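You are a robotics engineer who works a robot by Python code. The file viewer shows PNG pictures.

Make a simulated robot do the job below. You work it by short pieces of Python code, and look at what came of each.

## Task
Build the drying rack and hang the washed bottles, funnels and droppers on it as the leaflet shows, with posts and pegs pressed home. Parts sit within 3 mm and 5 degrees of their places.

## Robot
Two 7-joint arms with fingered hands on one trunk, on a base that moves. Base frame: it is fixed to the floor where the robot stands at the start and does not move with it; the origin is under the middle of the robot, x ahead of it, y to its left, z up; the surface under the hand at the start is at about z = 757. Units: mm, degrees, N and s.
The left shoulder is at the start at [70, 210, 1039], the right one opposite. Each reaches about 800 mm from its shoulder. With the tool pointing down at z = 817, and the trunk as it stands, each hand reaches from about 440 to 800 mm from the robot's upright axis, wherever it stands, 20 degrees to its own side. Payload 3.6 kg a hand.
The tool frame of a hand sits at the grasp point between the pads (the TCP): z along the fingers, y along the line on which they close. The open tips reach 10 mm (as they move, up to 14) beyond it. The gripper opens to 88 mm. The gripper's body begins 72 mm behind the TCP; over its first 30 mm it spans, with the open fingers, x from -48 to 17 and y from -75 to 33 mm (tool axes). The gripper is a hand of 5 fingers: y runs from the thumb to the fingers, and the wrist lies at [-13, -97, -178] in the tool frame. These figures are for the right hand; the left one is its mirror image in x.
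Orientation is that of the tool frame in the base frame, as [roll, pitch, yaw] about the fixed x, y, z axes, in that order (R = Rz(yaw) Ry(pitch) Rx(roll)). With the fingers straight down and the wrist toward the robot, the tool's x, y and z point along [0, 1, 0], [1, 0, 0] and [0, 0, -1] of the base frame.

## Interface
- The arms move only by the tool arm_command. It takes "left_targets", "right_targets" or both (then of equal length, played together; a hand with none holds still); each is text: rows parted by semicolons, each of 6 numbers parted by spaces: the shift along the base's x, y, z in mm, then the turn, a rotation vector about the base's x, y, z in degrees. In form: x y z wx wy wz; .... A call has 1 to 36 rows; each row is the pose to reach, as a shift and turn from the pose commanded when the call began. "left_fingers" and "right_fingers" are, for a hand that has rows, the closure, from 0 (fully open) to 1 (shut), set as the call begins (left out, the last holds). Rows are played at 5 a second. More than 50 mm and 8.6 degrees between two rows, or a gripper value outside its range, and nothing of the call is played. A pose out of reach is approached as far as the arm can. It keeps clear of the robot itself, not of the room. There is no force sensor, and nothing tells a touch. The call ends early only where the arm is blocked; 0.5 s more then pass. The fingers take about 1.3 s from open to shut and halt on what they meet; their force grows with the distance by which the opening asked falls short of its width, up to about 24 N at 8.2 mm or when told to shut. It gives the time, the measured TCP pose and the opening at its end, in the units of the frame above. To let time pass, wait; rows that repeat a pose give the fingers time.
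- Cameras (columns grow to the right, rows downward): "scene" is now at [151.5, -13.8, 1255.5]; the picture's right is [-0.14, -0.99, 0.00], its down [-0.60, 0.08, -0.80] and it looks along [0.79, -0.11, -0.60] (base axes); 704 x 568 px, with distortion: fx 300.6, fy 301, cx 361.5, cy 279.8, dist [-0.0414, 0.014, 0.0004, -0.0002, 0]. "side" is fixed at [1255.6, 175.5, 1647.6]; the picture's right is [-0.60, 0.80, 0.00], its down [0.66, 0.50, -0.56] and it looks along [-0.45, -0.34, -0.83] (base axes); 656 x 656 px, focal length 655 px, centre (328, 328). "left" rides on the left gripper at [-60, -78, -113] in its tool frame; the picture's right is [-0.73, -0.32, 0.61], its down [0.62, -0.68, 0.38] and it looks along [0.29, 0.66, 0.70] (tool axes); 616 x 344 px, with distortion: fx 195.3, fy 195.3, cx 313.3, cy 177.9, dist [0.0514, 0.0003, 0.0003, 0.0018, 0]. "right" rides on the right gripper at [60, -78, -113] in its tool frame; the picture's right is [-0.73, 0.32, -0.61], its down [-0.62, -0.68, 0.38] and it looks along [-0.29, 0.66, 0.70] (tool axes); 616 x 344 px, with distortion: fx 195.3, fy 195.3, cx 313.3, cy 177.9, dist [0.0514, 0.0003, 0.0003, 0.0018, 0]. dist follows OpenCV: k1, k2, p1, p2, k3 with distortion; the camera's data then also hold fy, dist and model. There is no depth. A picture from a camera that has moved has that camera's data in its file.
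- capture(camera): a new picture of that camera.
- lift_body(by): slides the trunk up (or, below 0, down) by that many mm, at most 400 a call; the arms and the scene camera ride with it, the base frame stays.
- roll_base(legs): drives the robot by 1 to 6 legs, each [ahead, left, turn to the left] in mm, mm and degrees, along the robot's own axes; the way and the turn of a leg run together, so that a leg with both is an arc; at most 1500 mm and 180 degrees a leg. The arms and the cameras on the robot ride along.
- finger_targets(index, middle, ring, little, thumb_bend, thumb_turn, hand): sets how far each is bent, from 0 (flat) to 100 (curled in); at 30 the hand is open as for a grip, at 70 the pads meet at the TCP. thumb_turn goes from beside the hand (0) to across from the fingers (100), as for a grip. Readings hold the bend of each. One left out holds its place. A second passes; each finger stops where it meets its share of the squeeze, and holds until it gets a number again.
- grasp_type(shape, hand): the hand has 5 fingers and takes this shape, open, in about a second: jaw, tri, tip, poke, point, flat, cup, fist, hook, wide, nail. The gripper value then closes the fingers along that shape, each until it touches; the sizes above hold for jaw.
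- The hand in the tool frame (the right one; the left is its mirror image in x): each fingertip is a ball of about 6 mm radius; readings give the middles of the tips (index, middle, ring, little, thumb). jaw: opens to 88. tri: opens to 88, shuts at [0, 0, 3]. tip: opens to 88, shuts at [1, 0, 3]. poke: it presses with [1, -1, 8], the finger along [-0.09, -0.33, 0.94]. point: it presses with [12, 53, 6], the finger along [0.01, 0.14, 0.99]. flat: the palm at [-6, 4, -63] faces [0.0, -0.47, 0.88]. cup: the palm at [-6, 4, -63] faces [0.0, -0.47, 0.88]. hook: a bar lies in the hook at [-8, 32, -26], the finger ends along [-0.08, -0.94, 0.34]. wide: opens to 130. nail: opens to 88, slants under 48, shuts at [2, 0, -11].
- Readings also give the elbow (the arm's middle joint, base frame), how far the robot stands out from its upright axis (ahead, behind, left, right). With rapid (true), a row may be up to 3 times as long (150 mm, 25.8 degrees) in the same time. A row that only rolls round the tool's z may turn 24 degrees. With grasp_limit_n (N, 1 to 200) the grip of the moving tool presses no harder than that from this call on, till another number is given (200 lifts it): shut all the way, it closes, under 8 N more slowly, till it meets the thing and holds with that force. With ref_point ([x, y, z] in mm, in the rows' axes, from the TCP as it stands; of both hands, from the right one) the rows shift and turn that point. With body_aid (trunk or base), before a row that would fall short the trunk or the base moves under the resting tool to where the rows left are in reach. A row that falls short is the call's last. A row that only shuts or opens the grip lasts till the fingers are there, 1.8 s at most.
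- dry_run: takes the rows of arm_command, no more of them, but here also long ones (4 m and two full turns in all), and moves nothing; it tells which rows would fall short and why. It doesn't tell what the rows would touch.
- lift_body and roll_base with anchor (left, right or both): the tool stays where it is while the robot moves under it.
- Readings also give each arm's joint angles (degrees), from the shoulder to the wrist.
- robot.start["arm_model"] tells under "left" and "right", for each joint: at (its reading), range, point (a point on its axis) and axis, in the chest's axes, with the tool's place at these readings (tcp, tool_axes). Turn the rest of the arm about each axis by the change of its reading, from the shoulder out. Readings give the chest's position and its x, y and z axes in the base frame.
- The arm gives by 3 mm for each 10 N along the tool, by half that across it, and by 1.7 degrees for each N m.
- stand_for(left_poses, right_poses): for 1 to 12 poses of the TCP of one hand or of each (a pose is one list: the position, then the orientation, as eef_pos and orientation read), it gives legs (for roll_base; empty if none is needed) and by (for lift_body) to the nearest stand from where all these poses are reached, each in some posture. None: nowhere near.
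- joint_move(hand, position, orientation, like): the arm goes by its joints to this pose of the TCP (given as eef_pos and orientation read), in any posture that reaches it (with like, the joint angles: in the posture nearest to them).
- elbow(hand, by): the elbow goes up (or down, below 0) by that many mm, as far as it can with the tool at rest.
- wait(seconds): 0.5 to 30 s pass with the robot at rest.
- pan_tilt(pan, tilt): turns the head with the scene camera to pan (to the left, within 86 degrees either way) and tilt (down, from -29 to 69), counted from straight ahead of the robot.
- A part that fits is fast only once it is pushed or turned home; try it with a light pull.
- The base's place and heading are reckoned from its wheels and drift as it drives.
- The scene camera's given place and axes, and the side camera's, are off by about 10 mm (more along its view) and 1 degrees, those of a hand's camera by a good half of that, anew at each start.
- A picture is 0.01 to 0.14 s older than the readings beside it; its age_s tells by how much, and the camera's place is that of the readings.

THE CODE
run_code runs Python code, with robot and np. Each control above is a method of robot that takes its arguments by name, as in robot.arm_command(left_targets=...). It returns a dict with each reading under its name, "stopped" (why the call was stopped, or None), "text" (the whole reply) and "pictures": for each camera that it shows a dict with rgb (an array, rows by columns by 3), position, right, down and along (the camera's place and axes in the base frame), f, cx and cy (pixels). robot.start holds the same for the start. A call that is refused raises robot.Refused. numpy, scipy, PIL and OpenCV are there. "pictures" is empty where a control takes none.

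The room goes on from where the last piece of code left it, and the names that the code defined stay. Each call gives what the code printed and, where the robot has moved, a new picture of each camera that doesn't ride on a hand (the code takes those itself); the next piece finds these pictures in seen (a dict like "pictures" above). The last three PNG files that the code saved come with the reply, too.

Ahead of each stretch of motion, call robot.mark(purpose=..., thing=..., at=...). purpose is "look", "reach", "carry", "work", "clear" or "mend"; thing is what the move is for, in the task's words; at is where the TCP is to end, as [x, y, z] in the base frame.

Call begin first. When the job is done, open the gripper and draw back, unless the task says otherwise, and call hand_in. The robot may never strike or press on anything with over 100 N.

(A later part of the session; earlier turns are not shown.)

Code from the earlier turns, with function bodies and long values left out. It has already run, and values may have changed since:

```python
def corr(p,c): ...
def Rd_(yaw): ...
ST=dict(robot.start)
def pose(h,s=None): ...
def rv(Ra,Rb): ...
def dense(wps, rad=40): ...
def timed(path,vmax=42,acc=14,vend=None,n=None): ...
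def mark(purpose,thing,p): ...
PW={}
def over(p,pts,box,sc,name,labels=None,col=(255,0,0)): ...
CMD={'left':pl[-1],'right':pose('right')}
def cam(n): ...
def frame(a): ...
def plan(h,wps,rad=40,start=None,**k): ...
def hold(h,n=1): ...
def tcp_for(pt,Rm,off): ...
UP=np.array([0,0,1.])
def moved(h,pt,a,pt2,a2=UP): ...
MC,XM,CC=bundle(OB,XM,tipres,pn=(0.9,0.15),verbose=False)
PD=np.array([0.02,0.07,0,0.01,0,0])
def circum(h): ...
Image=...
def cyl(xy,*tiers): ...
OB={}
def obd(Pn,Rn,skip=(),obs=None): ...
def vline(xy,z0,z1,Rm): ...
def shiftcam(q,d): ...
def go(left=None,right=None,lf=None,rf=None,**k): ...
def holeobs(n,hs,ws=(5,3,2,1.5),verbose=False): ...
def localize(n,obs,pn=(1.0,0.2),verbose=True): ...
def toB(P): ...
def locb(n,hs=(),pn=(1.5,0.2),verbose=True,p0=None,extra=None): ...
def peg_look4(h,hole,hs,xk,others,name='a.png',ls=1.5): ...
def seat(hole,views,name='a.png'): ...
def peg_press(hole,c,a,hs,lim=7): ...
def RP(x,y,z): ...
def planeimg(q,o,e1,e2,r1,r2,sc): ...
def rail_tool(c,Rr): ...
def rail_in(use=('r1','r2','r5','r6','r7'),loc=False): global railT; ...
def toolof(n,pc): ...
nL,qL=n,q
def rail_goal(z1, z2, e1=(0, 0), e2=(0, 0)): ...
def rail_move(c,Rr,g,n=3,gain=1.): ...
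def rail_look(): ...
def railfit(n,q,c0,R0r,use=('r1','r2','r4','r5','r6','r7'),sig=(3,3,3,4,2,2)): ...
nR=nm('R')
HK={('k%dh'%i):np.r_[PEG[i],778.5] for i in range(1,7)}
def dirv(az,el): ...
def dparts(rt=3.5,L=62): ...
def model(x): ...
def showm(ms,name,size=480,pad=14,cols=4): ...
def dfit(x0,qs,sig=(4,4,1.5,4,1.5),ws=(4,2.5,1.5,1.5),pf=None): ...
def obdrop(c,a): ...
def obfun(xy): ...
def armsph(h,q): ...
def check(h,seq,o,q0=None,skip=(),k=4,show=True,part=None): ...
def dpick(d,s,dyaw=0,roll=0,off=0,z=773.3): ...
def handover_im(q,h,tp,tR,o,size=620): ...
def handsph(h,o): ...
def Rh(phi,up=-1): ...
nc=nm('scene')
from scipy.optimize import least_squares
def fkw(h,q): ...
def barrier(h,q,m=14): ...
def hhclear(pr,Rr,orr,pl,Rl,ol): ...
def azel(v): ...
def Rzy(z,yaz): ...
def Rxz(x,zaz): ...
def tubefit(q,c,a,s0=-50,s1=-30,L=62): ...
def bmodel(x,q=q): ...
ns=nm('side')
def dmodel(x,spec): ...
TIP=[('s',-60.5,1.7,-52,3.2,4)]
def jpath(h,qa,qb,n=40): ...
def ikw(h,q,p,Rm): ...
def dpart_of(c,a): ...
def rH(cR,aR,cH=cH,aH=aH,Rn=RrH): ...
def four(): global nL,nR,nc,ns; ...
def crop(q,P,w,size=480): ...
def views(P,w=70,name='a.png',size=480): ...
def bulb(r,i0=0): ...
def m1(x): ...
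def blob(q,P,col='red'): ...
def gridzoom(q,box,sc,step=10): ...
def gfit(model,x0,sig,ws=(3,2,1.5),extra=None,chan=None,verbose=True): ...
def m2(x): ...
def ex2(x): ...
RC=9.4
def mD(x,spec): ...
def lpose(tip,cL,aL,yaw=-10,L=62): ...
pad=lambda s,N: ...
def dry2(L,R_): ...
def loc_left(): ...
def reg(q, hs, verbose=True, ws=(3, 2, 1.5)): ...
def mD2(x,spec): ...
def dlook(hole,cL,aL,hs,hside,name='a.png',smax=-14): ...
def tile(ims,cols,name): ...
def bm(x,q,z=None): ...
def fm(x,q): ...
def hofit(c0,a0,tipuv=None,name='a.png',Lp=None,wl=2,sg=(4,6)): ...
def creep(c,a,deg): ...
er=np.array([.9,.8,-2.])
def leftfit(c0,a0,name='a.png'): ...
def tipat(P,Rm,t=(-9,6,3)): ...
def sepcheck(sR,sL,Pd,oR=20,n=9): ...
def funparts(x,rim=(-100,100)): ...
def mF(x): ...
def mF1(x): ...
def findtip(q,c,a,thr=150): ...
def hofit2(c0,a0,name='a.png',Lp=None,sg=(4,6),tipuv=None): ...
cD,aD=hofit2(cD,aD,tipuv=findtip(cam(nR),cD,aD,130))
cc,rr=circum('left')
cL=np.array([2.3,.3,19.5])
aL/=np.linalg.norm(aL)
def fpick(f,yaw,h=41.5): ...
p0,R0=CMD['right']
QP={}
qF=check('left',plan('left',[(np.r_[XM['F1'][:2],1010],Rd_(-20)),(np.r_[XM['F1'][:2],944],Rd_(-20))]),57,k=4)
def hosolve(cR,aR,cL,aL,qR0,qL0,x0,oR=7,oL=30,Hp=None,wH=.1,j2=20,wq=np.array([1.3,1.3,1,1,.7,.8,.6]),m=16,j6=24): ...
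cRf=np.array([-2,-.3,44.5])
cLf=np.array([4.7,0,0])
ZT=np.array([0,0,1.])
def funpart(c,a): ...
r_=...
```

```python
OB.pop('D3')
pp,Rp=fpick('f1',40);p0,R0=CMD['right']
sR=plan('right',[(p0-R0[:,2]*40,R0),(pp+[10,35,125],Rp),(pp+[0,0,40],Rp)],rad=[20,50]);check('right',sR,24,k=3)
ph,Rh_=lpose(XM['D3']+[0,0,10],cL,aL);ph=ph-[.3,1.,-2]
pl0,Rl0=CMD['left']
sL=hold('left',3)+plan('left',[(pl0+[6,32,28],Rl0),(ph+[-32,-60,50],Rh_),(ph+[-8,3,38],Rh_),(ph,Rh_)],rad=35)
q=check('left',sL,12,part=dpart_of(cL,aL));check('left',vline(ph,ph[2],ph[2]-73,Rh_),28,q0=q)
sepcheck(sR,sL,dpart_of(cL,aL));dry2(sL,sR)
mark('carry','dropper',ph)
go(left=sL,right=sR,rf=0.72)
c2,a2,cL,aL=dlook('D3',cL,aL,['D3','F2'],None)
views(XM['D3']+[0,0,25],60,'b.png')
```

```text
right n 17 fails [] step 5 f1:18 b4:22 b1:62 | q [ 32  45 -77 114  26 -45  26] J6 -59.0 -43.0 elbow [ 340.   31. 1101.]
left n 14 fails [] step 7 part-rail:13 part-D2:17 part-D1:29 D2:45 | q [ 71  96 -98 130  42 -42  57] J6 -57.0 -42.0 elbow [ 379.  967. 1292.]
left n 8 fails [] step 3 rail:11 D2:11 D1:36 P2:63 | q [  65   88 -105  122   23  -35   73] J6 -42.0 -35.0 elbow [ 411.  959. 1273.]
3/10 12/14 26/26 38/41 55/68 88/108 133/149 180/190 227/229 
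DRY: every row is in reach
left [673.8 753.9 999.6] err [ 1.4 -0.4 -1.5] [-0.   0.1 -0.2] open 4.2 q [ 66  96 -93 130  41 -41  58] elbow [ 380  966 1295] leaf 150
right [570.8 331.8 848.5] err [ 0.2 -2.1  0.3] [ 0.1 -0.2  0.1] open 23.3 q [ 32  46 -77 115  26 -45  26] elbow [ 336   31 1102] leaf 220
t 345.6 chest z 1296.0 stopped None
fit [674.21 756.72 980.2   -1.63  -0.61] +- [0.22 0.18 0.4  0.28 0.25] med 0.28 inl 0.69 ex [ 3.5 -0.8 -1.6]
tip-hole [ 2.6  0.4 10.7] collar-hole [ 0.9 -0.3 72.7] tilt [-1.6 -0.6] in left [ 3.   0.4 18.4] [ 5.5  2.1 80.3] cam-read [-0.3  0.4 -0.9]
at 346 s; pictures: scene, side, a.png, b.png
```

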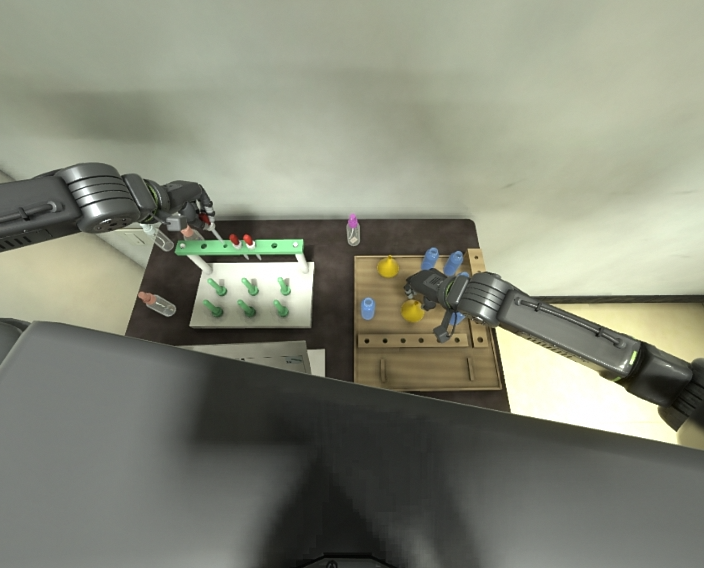

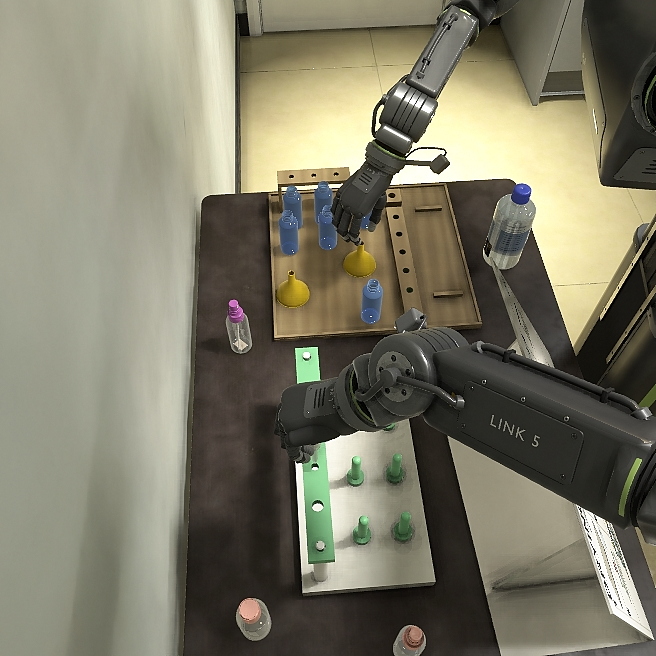

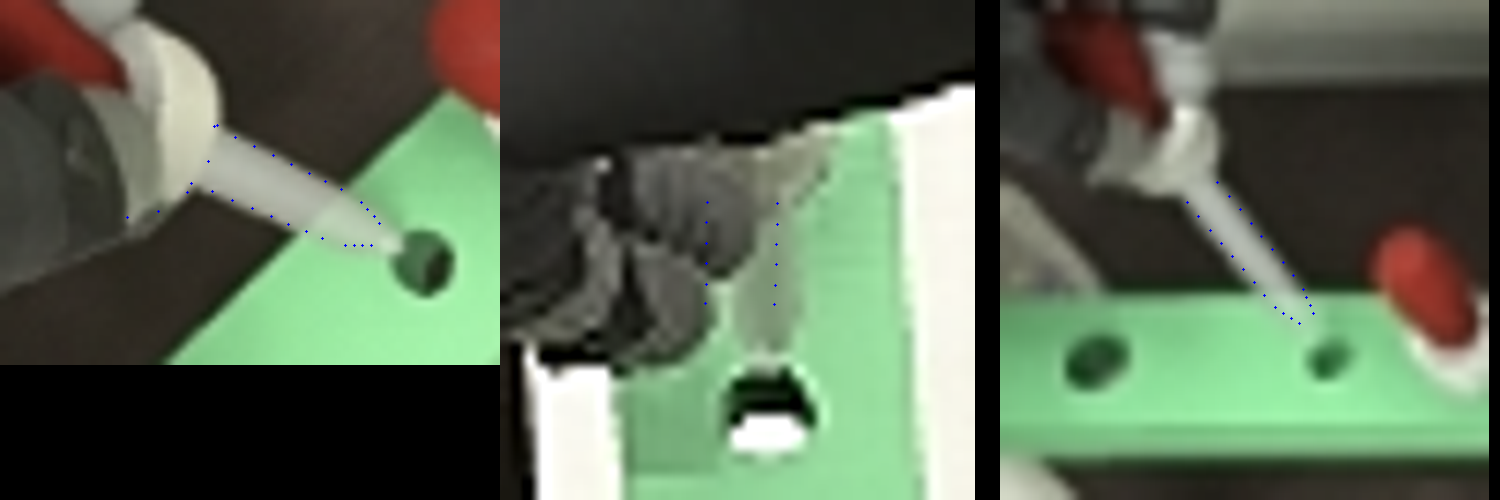

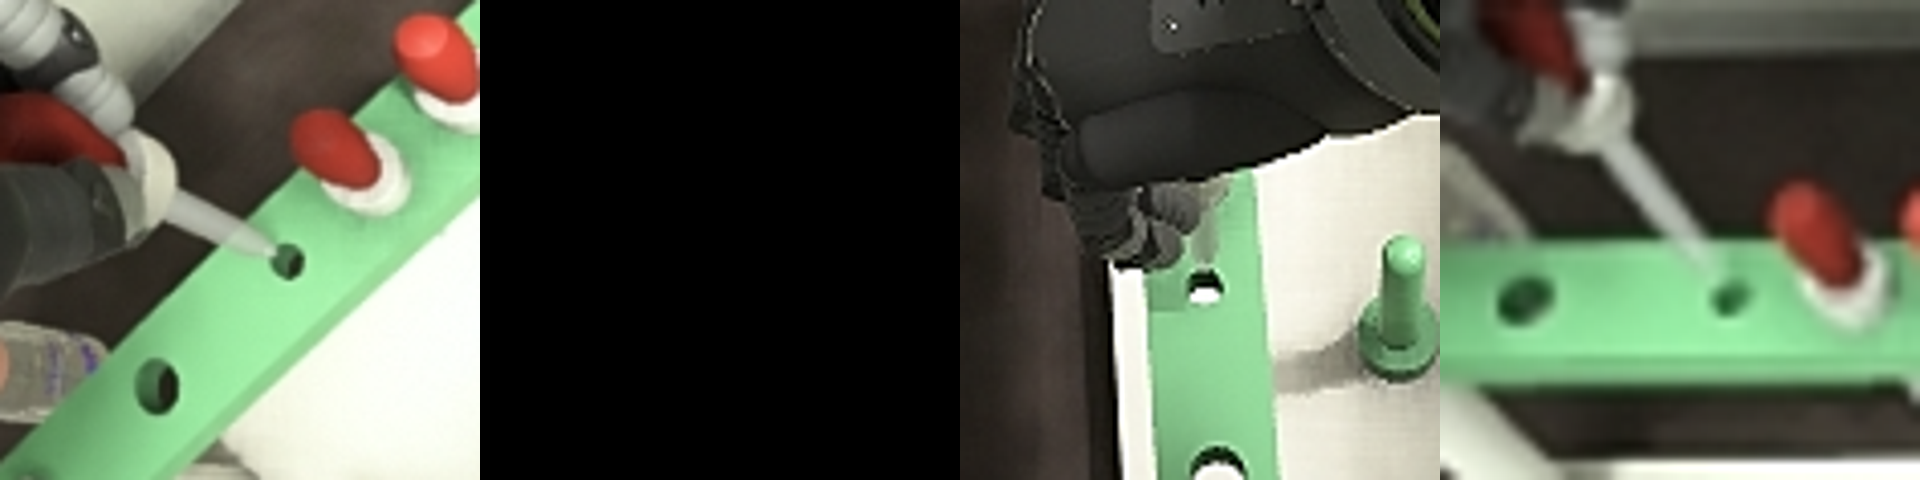

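```python
def dlook(hole,cL,aL,hs,hside,name='a.png',smax=-14,new=True):
    if new: four()
    ql=locb(nL,hs,verbose=False);ql,m1_=reg(ql,hs,False);qc_,_=reg(cam(nc),hs,False)
    qs_=shiftcam(corr(cam(ns),PD),[-.6,0])
    tp,tR=toolof(nL,ql);c0=tp+tR@cL;a0=tR@aL;cc=circum('left')[0]
    TB=[('s',-48,3.3,smax,3.3,8)]+TIP
    spec=[(ql,TB+[('c',0,RC,-70,20,5)]),(qs_,[('s',-53,3.1,-41,3.3,5)]),(qc_,TB)]
    x=gfit(lambda x:mD2(x,spec),np.r_[c0,np.degrees(a0[:2])],[2,2,1,3,3],extra=lambda x:(tR.T@(x[:3]+17*mD2(x,spec)[0][2]-tp)-[cc[0]+.3,cc[1]-.8,2.5])/[.8,.8,1])
    ms=mD2(x,spec);a=ms[0][2];tip=x[:3]-62*a;print('tip-hole',tip-XM[hole],'collar-hole',x[:3]-XM[hole],'tilt',x[3:5],'in left',tR.T@(x[:3]-tp),tR.T@(tip-tp),'cam-read',tp-PW[nL]['tool'][0])
    showm(ms,name,500,pad=16);return x[:3],a,tR.T@(x[:3]-tp),tR.T@a
aL=np.array([-.025,0,-1.]);c2,a2,cL,aL=dlook('D3',np.array([2.3,.3,19.5]),aL,['D3','F2'],None,new=False)
```

```text
fit [673.68 756.9  980.52  -1.24   0.25] +- [0.25 0.19 0.45 0.28 0.26] med 0.29 inl 0.75 ex [-1.3 -0.9 -1.4]
tip-hole [ 1.7 -0.4 11. ] collar-hole [ 0.3 -0.1 73. ] tilt [-1.2  0.3] in left [ 3.1 -0.2 18.1] [ 4.6  1.2 80.1] cam-read [-0.3  0.4 -0.9]
at 346 s; pictures: a.png
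```

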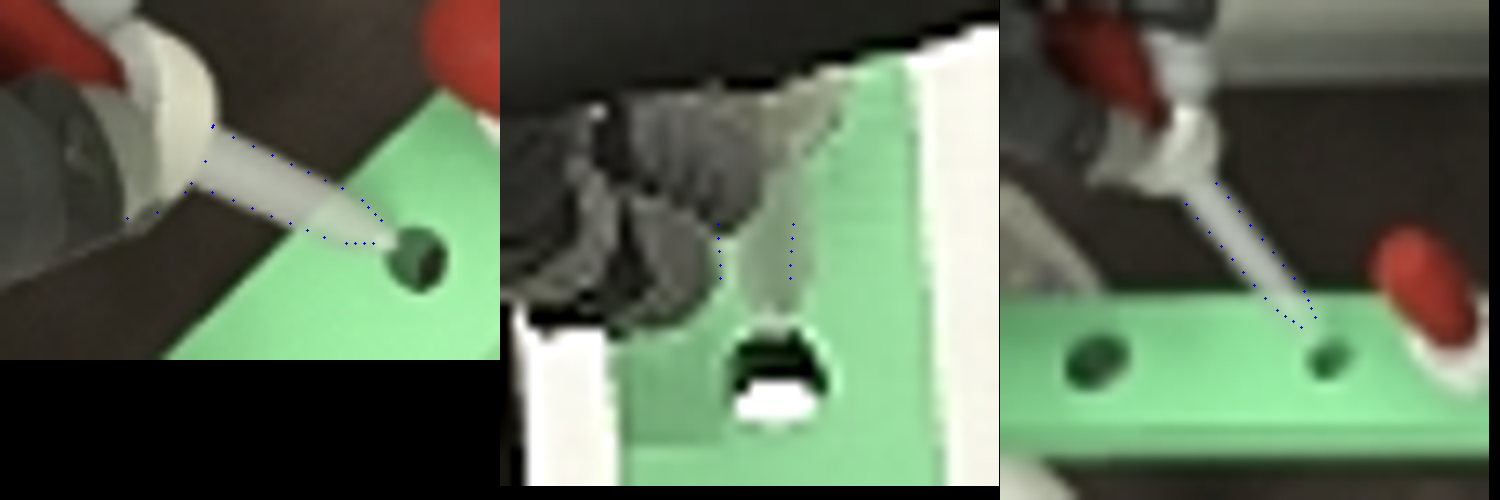

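```python
a2=np.array([-.012,0,1]);tg=moved('left',XM['D3']+[.7,-1.,11.5],a2,XM['D3']+[0.4,-.5,0.5])
go(left=[(tg[0]+[0,0,5],tg[1]),tg])
c2,a2,cL,aL=dlook('D3',cL,aL,['F1','F2'],None)
```

```text
left [674.1 754.7 987.4] err [ 1.  -0.1 -2.7] [-0.1 -0.1 -0.2] open 4.2 q [ 64  94 -94 128  40 -40  59] elbow [ 384  967 1292] leaf 143
t 346.4 chest z 1296.0 stopped None
fit [674.12 757.75 968.45   1.11  -0.04] +- [0.24 0.18 0.43 0.29 0.25] med 0.32 inl 0.81 ex [-1.6  0.4 -1.1]
tip-hole [-0.4  0.8 -1. ] collar-hole [ 0.8  0.7 60.9] tilt [ 1.1 -0. ] in left [ 2.8  0.3 18.4] [ 4.3 -0.3 80.4] cam-read [-0.5  0.8 -0.5]
at 346 s; pictures: scene, side, a.png
```

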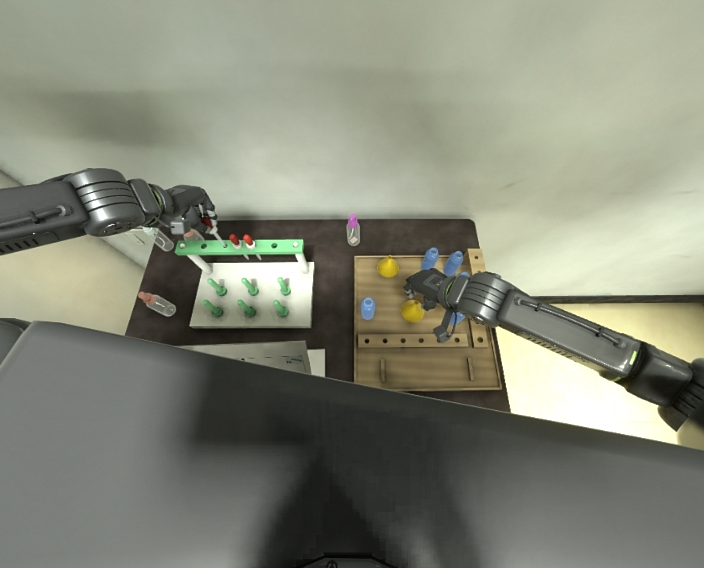

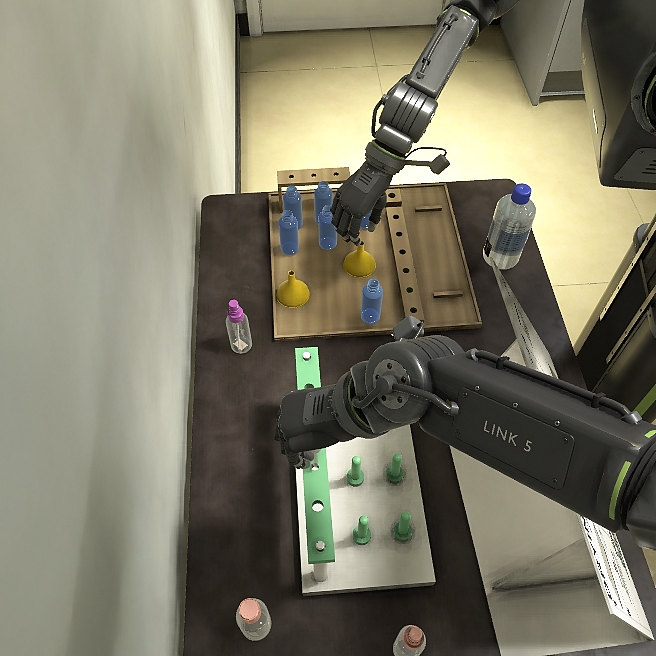

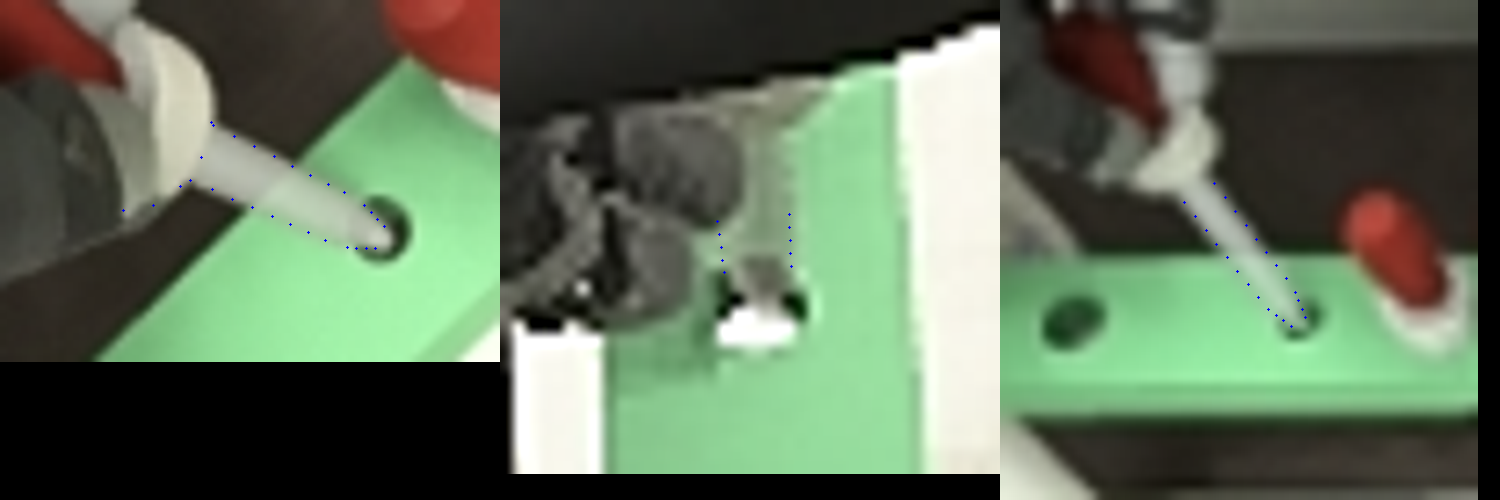

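```python
p,Rm=CMD['left']
go(left=plan('left',[(p+[.2,-.8,-60.3],Rm)],vmax=16,acc=6))
four();ql=locb(nL,['F1','F2']);tp,tR=toolof(nL,ql);d=tp+tR@cL-XM['D3'];print('collar',d,ST['left_fingertips'])
views(XM['D3']+[0,0,10],45,'b.png')
assert d[2]<3.5 and np.abs(d[:2]).max()<3
mark('clear','dropper',CMD['left'][0]+[0,0,70])
go(left=hold('left',1),lf=0.66)
OB['D3']=cyl(XM['D3'],(3.5,845,907),(9.5,907,918),(7.5,918,949))
four();qr=localize(nR,holeobs(nR,list(HK),verbose=True));print(toolof(nR,qr)[0]-PW[nR]['tool'][0])
Image.fromarray(over(qr,[XM['f1'],np.r_[XM['f1'][:2],763.7]]+[XM[k] for k in HK],(130,60,520,344),4,None)).save('a.png')
```

```text
left [672.9 754.4 928. ] err [-0.4  0.4 -1.8] [-0.2 -0.1 -0.1] open 4.2 q [ 59  88 -98 121  25 -35  71] elbow [ 411  960 1274] leaf 108
t 348.2 chest z 1296.0 stopped None
L344 loc [-0.09  0.47  0.02  0.02  0.13 -0.08] edges [ 0 38  9  5] holes ['F1'] res 0.03
collar [0.3 0.6 1.3] [[-4.6, 7.3, 4.0], [10.4, 9.2, 2.9], [23.9, 2.3, 0.2], [34.9, 4.3, -9.8], [0.2, -9.4, 2.1]]
left [673.1 754.  928.1] err [-0.2 -0.  -1.7] [-0.   0.  -0.1] open 28.3 q [ 59  88 -98 122  25 -35  71] elbow [ 410  954 1272] leaf 108
t 349.7 chest z 1296.0 stopped None
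R349 []
[-1.   1.4  0.2]
at 350 s; pictures: scene, side, b.png, a.png
```

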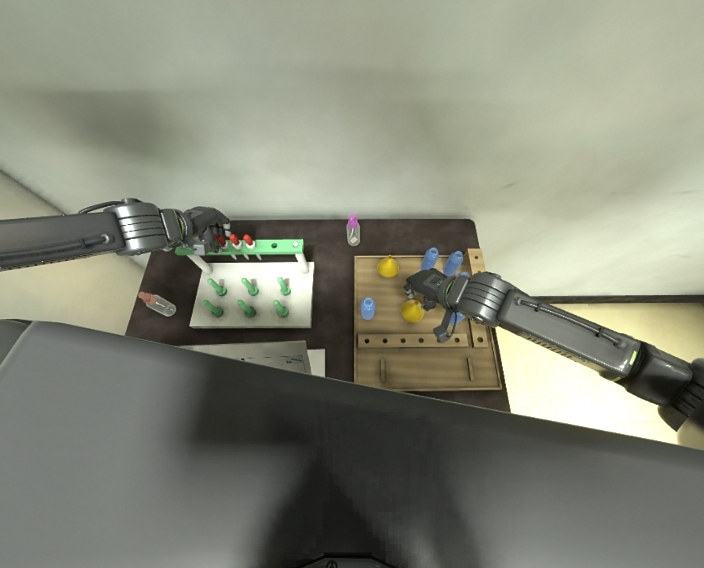

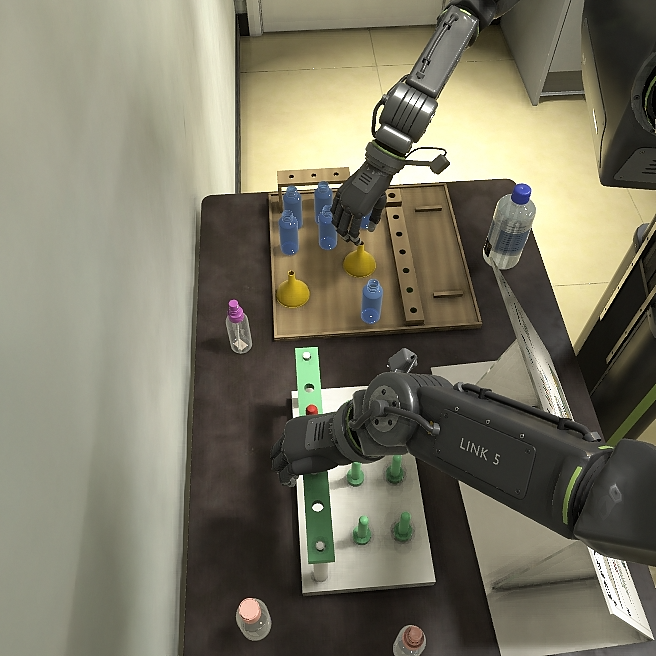

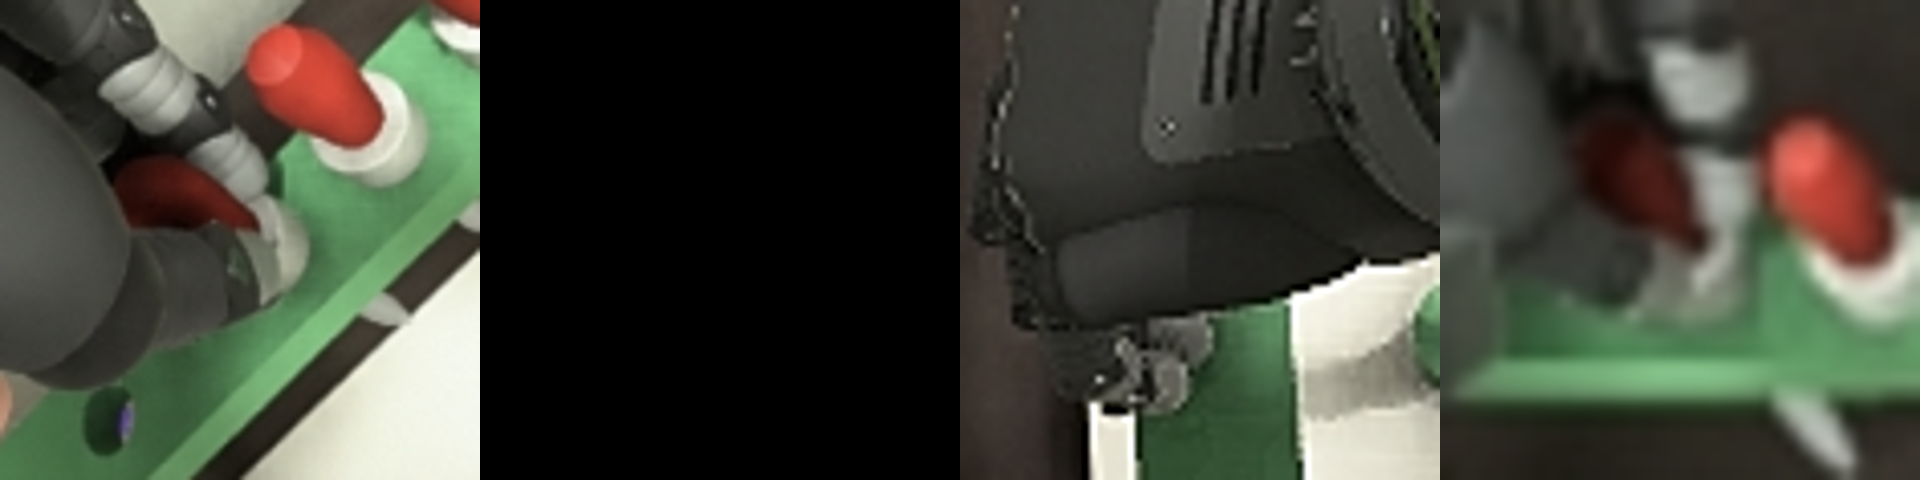

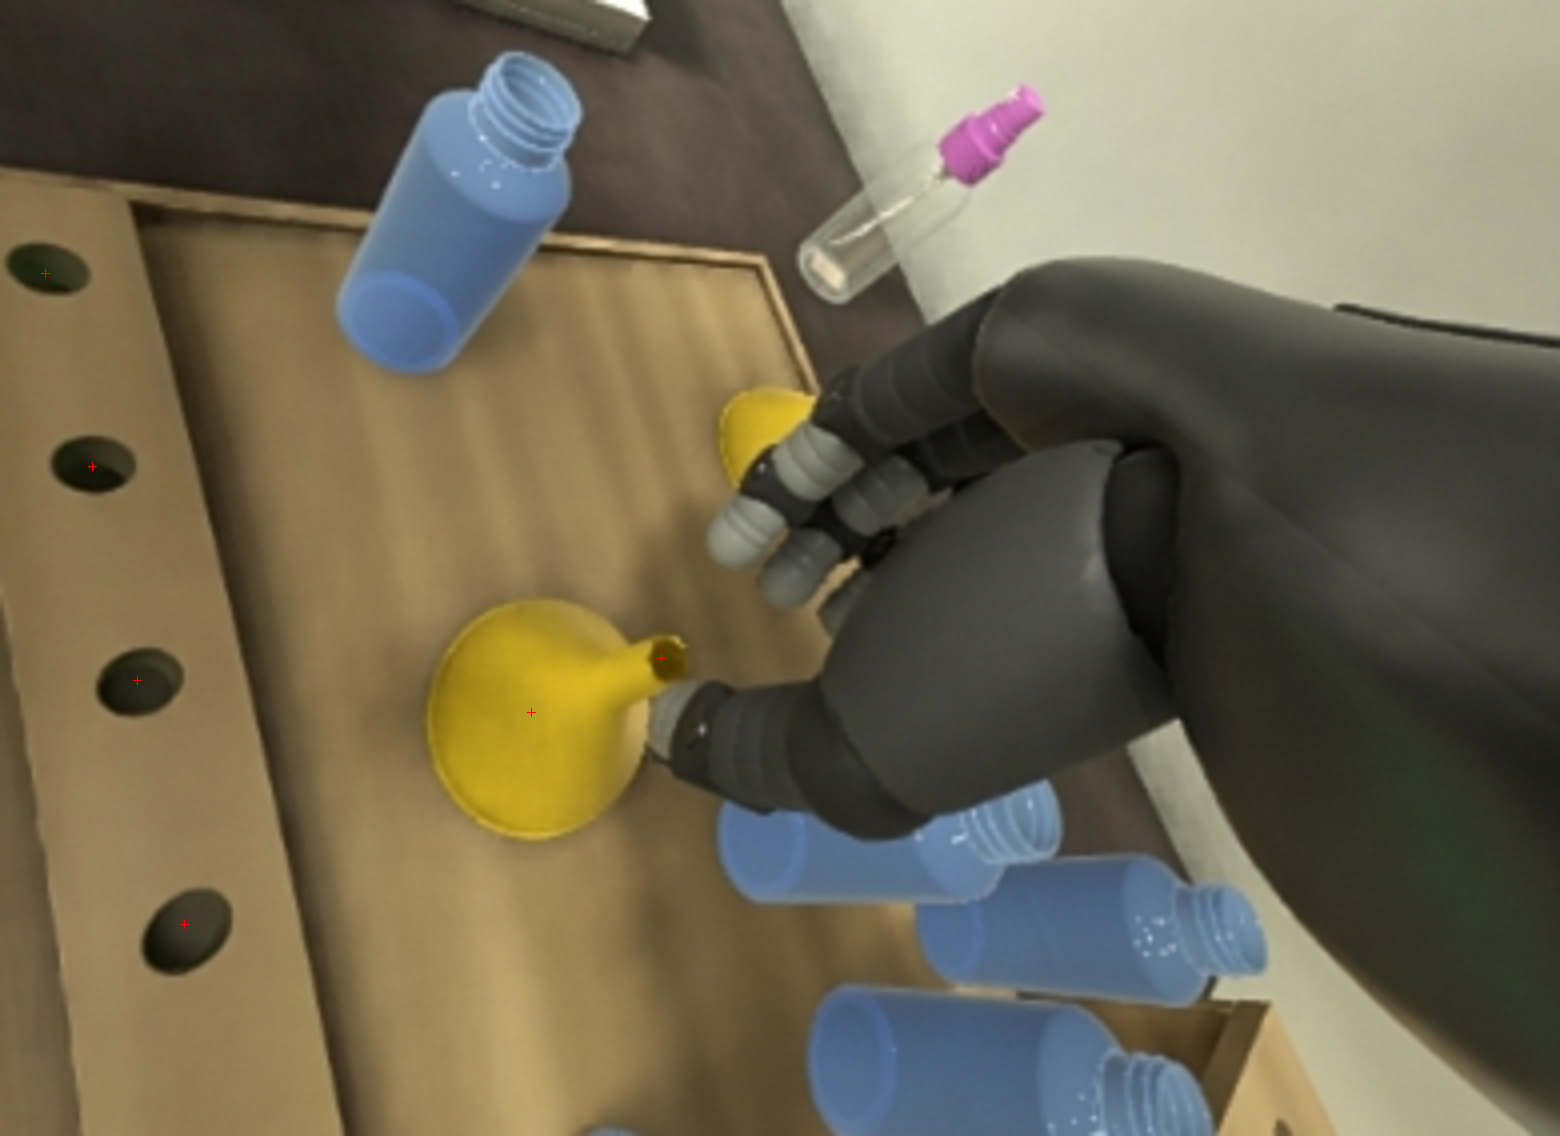

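```python
qr=cam(nR);tp,tR=toolof(nR,qr)
def FP(H=59.,rim=(-110,110),top=(0,330),sp=(40,None)): return [('c',0.8,28.7,rim[0],rim[1],14),('s',sp[0],5.6,(sp[1] or H-3),4.9,4),('c',H,4.8,top[0],top[1],12)]
YC=[1,.5,-1.5]
def mF1(x): return [(qr,x[:3],UP,FP(x[3]))]
xf=gfit(mF1,[*XM['f1'][:2],763.7,59],[3,3,2,2],ws=(4,2.5,1.5,1.5),chan=YC);showm(mF1(xf),'a.png',700)
print('tool',tp,'in tool',tR.T@(xf[:3]-tp))
```

```text
fit [572.84 331.39 766.76  58.53] +- [0.29 0.07 0.76 0.49] med 0.24 inl 0.88 ex []
tool [569.9 333.1 848.9] in tool [-3.   1.1 82.1]
at 350 s; pictures: a.png
```

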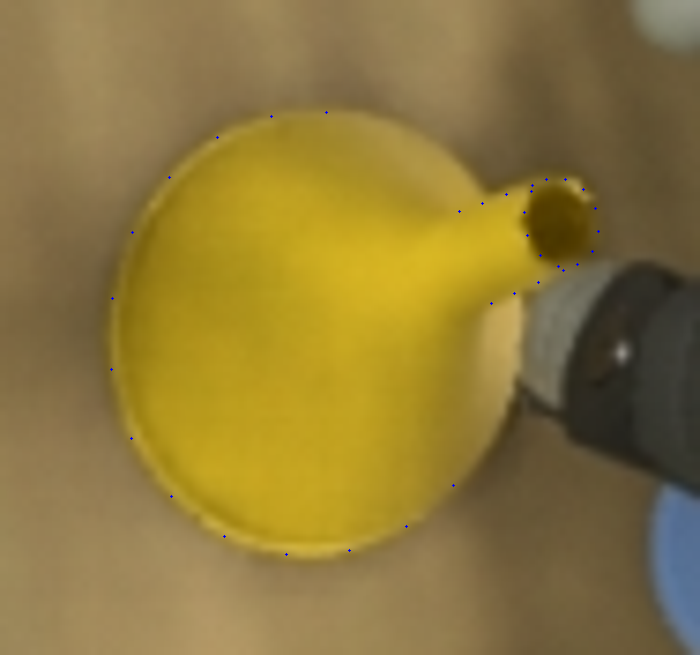

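```python
p,Rm=CMD['right'];d=np.array([-3,1.2,82.4])-[-1.8,-.3,45.0];tg=p+Rm@d
s=plan('right',[(tg+[0,0,22],Rm),(tg,Rm)],vmax=18,acc=8,rad=10);check('right',s,24,skip=('f1',))
pl0,Rl0=CMD['left'];sl=timed(dense([CMD['left'],(pl0+[0,0,75],Rl0)]),n=max(6,len(s)))
pr0=pose('right')[0]
mark('reach','funnel',tg)
go(left=sl,right=s)
e=Rm.T@(pose('right')[0]-pr0)-d;print('err in tool',e)
four();qr=cam(nR);tp,tR=toolof(nR,qr);c0=tp+tR@(np.array([-1.8,-.3,45.])-e)
def mF1(x): return [(qr,x[:3],UP,[('c',0.8,28.7,-100,60,14),('s',50,5.2,56,4.9,3),('c',58.6,4.8,-60,150,8)])]
xf=gfit(mF1,c0,[2,2,1],ws=(3,2,1.5),chan=YC);showm(mF1(xf),'a.png',600);print('in tool',tR.T@(xf[:3]-tp),ST['right_fingertips'])
```

```text
right n 5 fails [] step 3 b4:17 holder:49 b5:53 b1:54 | q [ 30  43 -78 107  24 -40  25] J6 -45.0 -40.0 elbow [ 338.   44. 1086.]
left [ 672.2  754.7 1003.2] err [-1.2  0.8 -1.6] [ 0.1  0.  -0.1] open 28.9 q [ 63  96 -90 130  43 -41  56] elbow [ 378  967 1297] leaf 153
right [572.6 333.8 812.7] err [ 0.1 -0.1  1.9] [ 0.1 -0.2  0.1] open 23.3 q [ 29  43 -77 108  24 -40  25] elbow [ 333   42 1087] leaf 221
t 351.3 chest z 1296.0 stopped None
err in tool [ 1.7  1.1 -1.4]
fit [572.49 331.98 766.07] +- [0.18 0.07 0.3 ] med 0.21 inl 0.86 ex []
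in tool [-2.8 -0.3 46. ] [[5.0, 17.8, 3.1], [-9.6, 18.0, 3.0], [-22.8, 19.1, -0.5], [-35.7, 20.0, -10.1], [-0.2, -19.9, 2.9]]
at 351 s; pictures: scene, side, a.png
```

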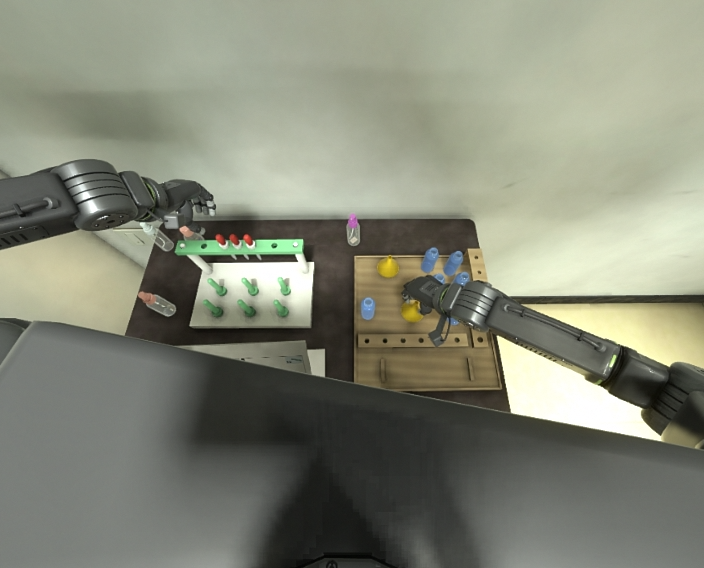

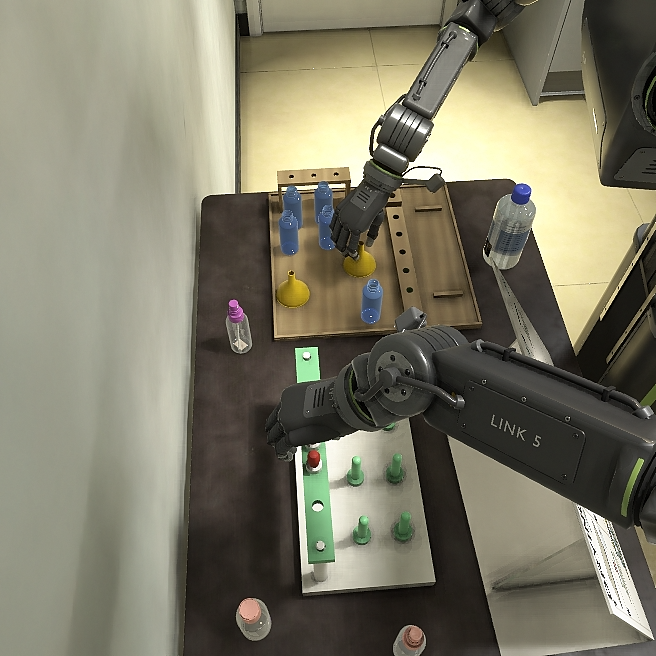

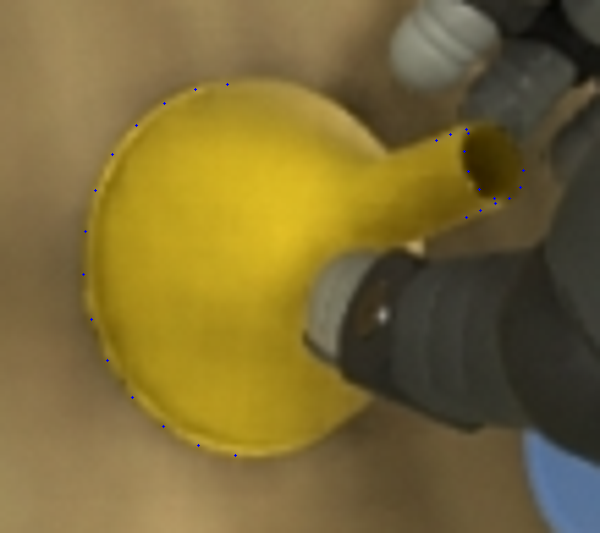

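```python
p,Rm=CMD['right']
go(right=[(p+[0,0,-2.],Rm)]*6,rf=1.0,grasp_limit_n=7)
print(ST['right_fingertips'],circum('right'))
four();qr=cam(nR);tp,tR=toolof(nR,qr)
xf=gfit(mF1,tp+tR@[-1.8,-.3,44.5],[2,2,1],ws=(3,2,1.5),chan=YC);showm(mF1(xf),'a.png',600);print('in tool',tR.T@(xf[:3]-tp))
def Rzr(z,el):
    # tool z along z; tool y toward the wall, tipped down by el
    z=z/np.linalg.norm(z);h=np.cross(z,UP);h/=np.linalg.norm(h);h*=np.sign(h[0]);v=np.cross(h,z);v*=np.sign(v[2]);y=h*np.cos(np.radians(el))+v*np.sin(np.radians(el));return np.c_[np.cross(y,z),y,z]
zH=dirv(85,8);cH=np.array([630,515,1010.])
RH_=Rzr(zH,-38);pH=tcp_for(cH,RH_,cRf);RlH=Rzr(-zH,-58);plH=tcp_for(cH,RlH,cLf)
OB.pop('f1',None);p0,R0=CMD['right']
s=plan('right',[(p0+[0,0,30],R0),(p0+[0,15,115],R0),(pH,RH_)],rad=[10,50]);check('right',s,8,part=funpart(cRf,-ZT))
pl0,Rl0=CMD['left']
sl=timed(dense([CMD['left'],(plH+zH*120+[10,0,10],RlH),(plH+zH*40,RlH)],40),n=len(s));q=check('left',sl,76);check('left',[(plH,RlH)],76,q0=q)
print('hh',min(hhclear(a[0],a[1],5,b[0],b[1],76).min() for a,b in zip(s,sl)),max(np.linalg.norm(rv(a[1],b[1])) for a,b in zip(sl,sl[1:])));dry2(sl,s)
```

```text
right [571.  333.6 809.9] err [-1.5 -0.3  1.1] [ 0.1 -0.2  0.1] open 5.8 q [ 29  43 -77 107  23 -40  25] elbow [ 333   42 1087] leaf 222
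t 352.7 chest z 1296.0 stopped None
[[5.6, 8.4, 3.5], [-9.8, 10.4, 3.3], [-23.0, 4.6, 0.1], [-35.3, 5.0, -10.0], [-0.1, -7.5, 3.1]] (array([-3. ,  2.5]), np.float64(10.419694200842756))
fit [575.27 332.08 765.76] +- [0.23 0.09 0.42] med 0.44 inl 0.71 ex []
in tool [-3.4  2.6 44.4]
right n 22 fails [] step 6 b4:15 part-b4:26 part-holder:34 part-b6:53 | q [ 11  27 -47 110  62 -26  89] J6 -56.0 -26.0 elbow [ 296.  117. 1023.]
left n 22 fails [] step 13 D1:24 D2:29 D3:41 P1:46 | q [ 63  80 -99 125  89 -15 108] J6 -43.0 -15.0 elbow [ 449.  942. 1253.]
left n 1 fails [] step 29 rail:55 P1:60 D1:102 arm-leaf:113 | q [ 61  73 -97 127  62 -16 137] J6 -16.0 -16.0 elbow [ 475.  926. 1235.]
hh 72.28840609866236 5.8775645917834
DRY: every row is in reach
at 353 s; pictures: scene, side, a.png
```

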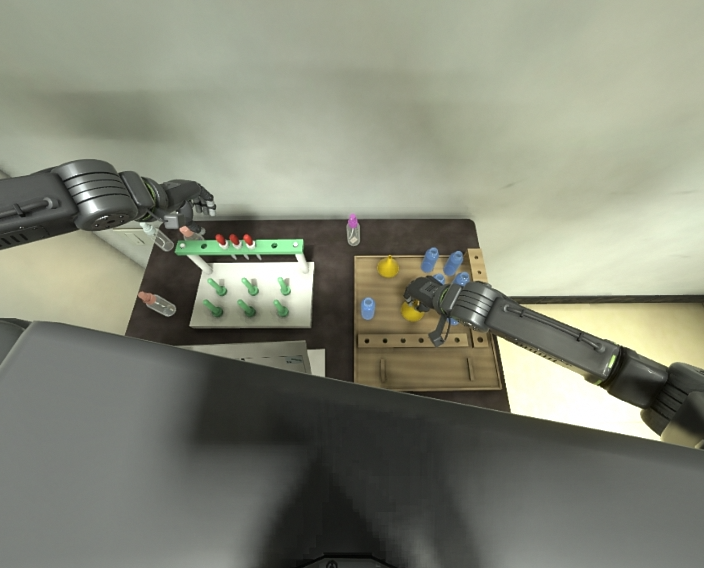

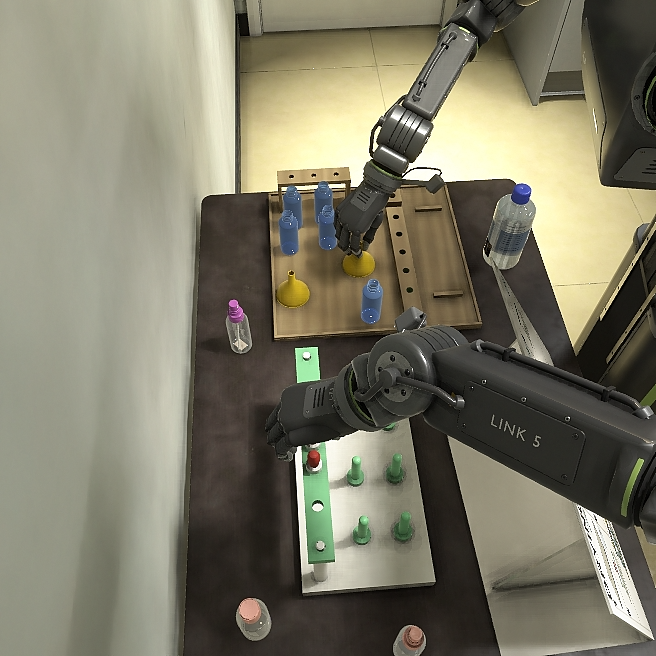

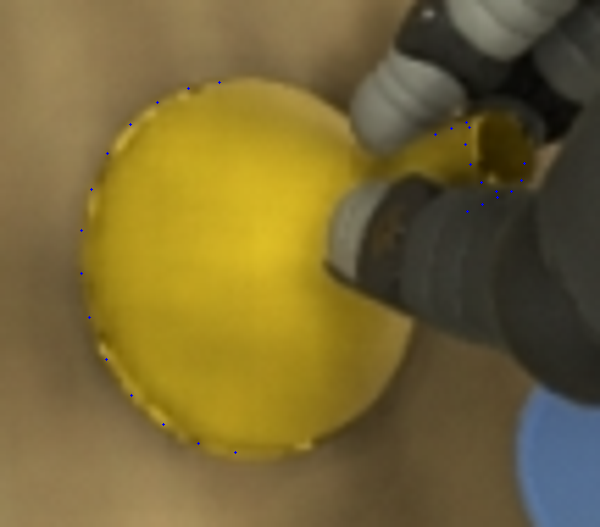

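```python
cRf=np.array([-3,2.2,44.5])
for zel,er_,el_ in((14,-45,-62),(16,-48,-58),(14,-45,-72),(20,-52,-55)):
    zH=dirv(84,zel);cH=np.array([628,515,1010.])
    RH_=Rzr(zH,er_);pH=tcp_for(cH,RH_,cRf);RlH=Rzr(-zH,el_);plH=tcp_for(cH,RlH,cLf)
    s=plan('right',[(p0+[0,0,30],R0),(p0+[0,15,115],R0),(pH,RH_)],rad=[10,50]);check('right',s,8,part=funpart(cRf,-ZT),k=2)
    sl=timed(dense([CMD['left'],(plH+zH*40,RlH)],40),n=len(s));q=check('left',sl,76,k=2);check('left',[(plH,RlH)],76,q0=q,k=2)
```

```text
right n 23 fails [] step 6 b4:15 part-b4:25 | q [ 12  29 -50 108  74 -23  88] J6 -56.0 -23.0 elbow [ 300.  109. 1028.]
left n 23 fails [] step 4 D1:27 D2:36 | q [ 59  79 -90 128  80 -27 121] J6 -46.0 -27.0 elbow [ 451.  941. 1251.]
left n 1 fails [] step 16 rail:58 P1:62 | q [ 58  72 -90 128  65 -28 137] J6 -28.0 -28.0 elbow [ 478.  923. 1231.]
right n 24 fails [] step 6 b4:15 part-b4:25 | q [ 14  30 -52 107  80 -22  86] J6 -56.0 -22.0 elbow [ 306.  105. 1031.]
left n 24 fails [] step 5 D1:30 D2:38 | q [ 59  79 -90 129  72 -26 124] J6 -46.0 -26.0 elbow [ 450.  942. 1252.]
left n 1 fails [] step 15 rail:56 P1:60 | q [ 57  72 -90 130  58 -29 140] J6 -29.0 -29.0 elbow [ 477.  924. 1230.]
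right n 23 fails [] step 6 b4:15 part-b4:25 | q [ 12  29 -50 108  74 -23  88] J6 -56.0 -23.0 elbow [ 300.  109. 1028.]
left n 23 fails [] step 4 D1:26 D2:34 | q [ 60  77 -88 126  89 -34 122] J6 -51.0 -34.0 elbow [ 459.  937. 1249.]
left n 1 fails [] step 13 rail:65 P1:68 | q [ 60  71 -89 126  77 -34 135] J6 -34.0 -34.0 elbow [ 485.  919. 1232.]
right n 24 fails [] step 6 b4:15 part-b4:25 | q [ 15  30 -54 104  95 -21  77] J6 -56.0 -21.0 elbow [ 311.  105. 1033.]
left n 24 fails [] step 5 D1:34 D2:42 | q [ 59  79 -89 132  64 -30 130] J6 -46.0 -30.0 elbow [ 452.  941. 1252.]
left n 1 fails [] step 13 rail:56 P1:59 | q [ 57  72 -89 131  52 -33 142] J6 -33.0 -33.0 elbow [ 479.  922. 1229.]
at 353 s; pictures: none, as the robot has not moved
```

```python
zH=dirv(84,14);cH=np.array([628,515,1010.])
RH_=Rzr(zH,-47);pH=tcp_for(cH,RH_,cRf);RlH=Rzr(-zH,-65);plH=tcp_for(cH,RlH,cLf)
s=plan('right',[(p0+[0,0,30],R0),(p0+[0,15,115],R0),(pH,RH_)],rad=[10,50]);check('right',s,8,part=funpart(cRf,-ZT),k=2)
sl=timed(dense([CMD['left'],(plH+zH*38-er,RlH)],40),n=len(s));q=check('left',sl,76,k=2)
print('hh',min(hhclear(a[0],a[1],5,b[0],b[1],76).min() for a,b in zip(s,sl)));dry2(sl,s)
mark('carry','funnel',pH)
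go(left=sl,right=s,lf=0.13)
four();print(ST['right_fingertips'],ST['left_fingertips']);views(cH,70,'b.png')
```

```text
right n 23 fails [] step 6 b4:15 part-b4:25 | q [ 13  29 -50 108  74 -24  90] J6 -56.0 -24.0 elbow [ 302.  108. 1029.]
left n 23 fails [] step 4 D1:28 D2:37 | q [ 60  78 -89 128  82 -29 122] J6 -48.0 -29.0 elbow [ 455.  940. 1250.]
hh 70.31148507502478
DRY: every row is in reach
left [ 634.8  551.3 1021.8] err [-0.3  1.4 -1.3] [ 0.1 -0.  -0.1] open 78.2 q [ 62  79 -92 128  82 -28 122] elbow [ 454  940 1251] leaf 140
right [ 623.2  470.2 1003.2] err [-0.9 -0.9  0.4] [-0.1  0.1 -0.1] open 6.4 q [ 13  29 -50 109  72 -24  92] elbow [ 299  106 1028] leaf 198
t 357.8 chest z 1296.0 stopped None
[[5.2, 8.4, 3.5], [-9.9, 10.2, 3.3], [-23.0, 4.6, 0.1], [-35.3, 5.0, -10.0], [-0.1, -7.5, 3.1]] [[-4.5, 44.9, 3.4], [9.1, 44.6, 3.9], [23.1, 44.2, 0.6], [36.1, 43.3, -12.9], [-0.3, -44.8, 2.3]]
at 358 s; pictures: scene, side, b.png
```

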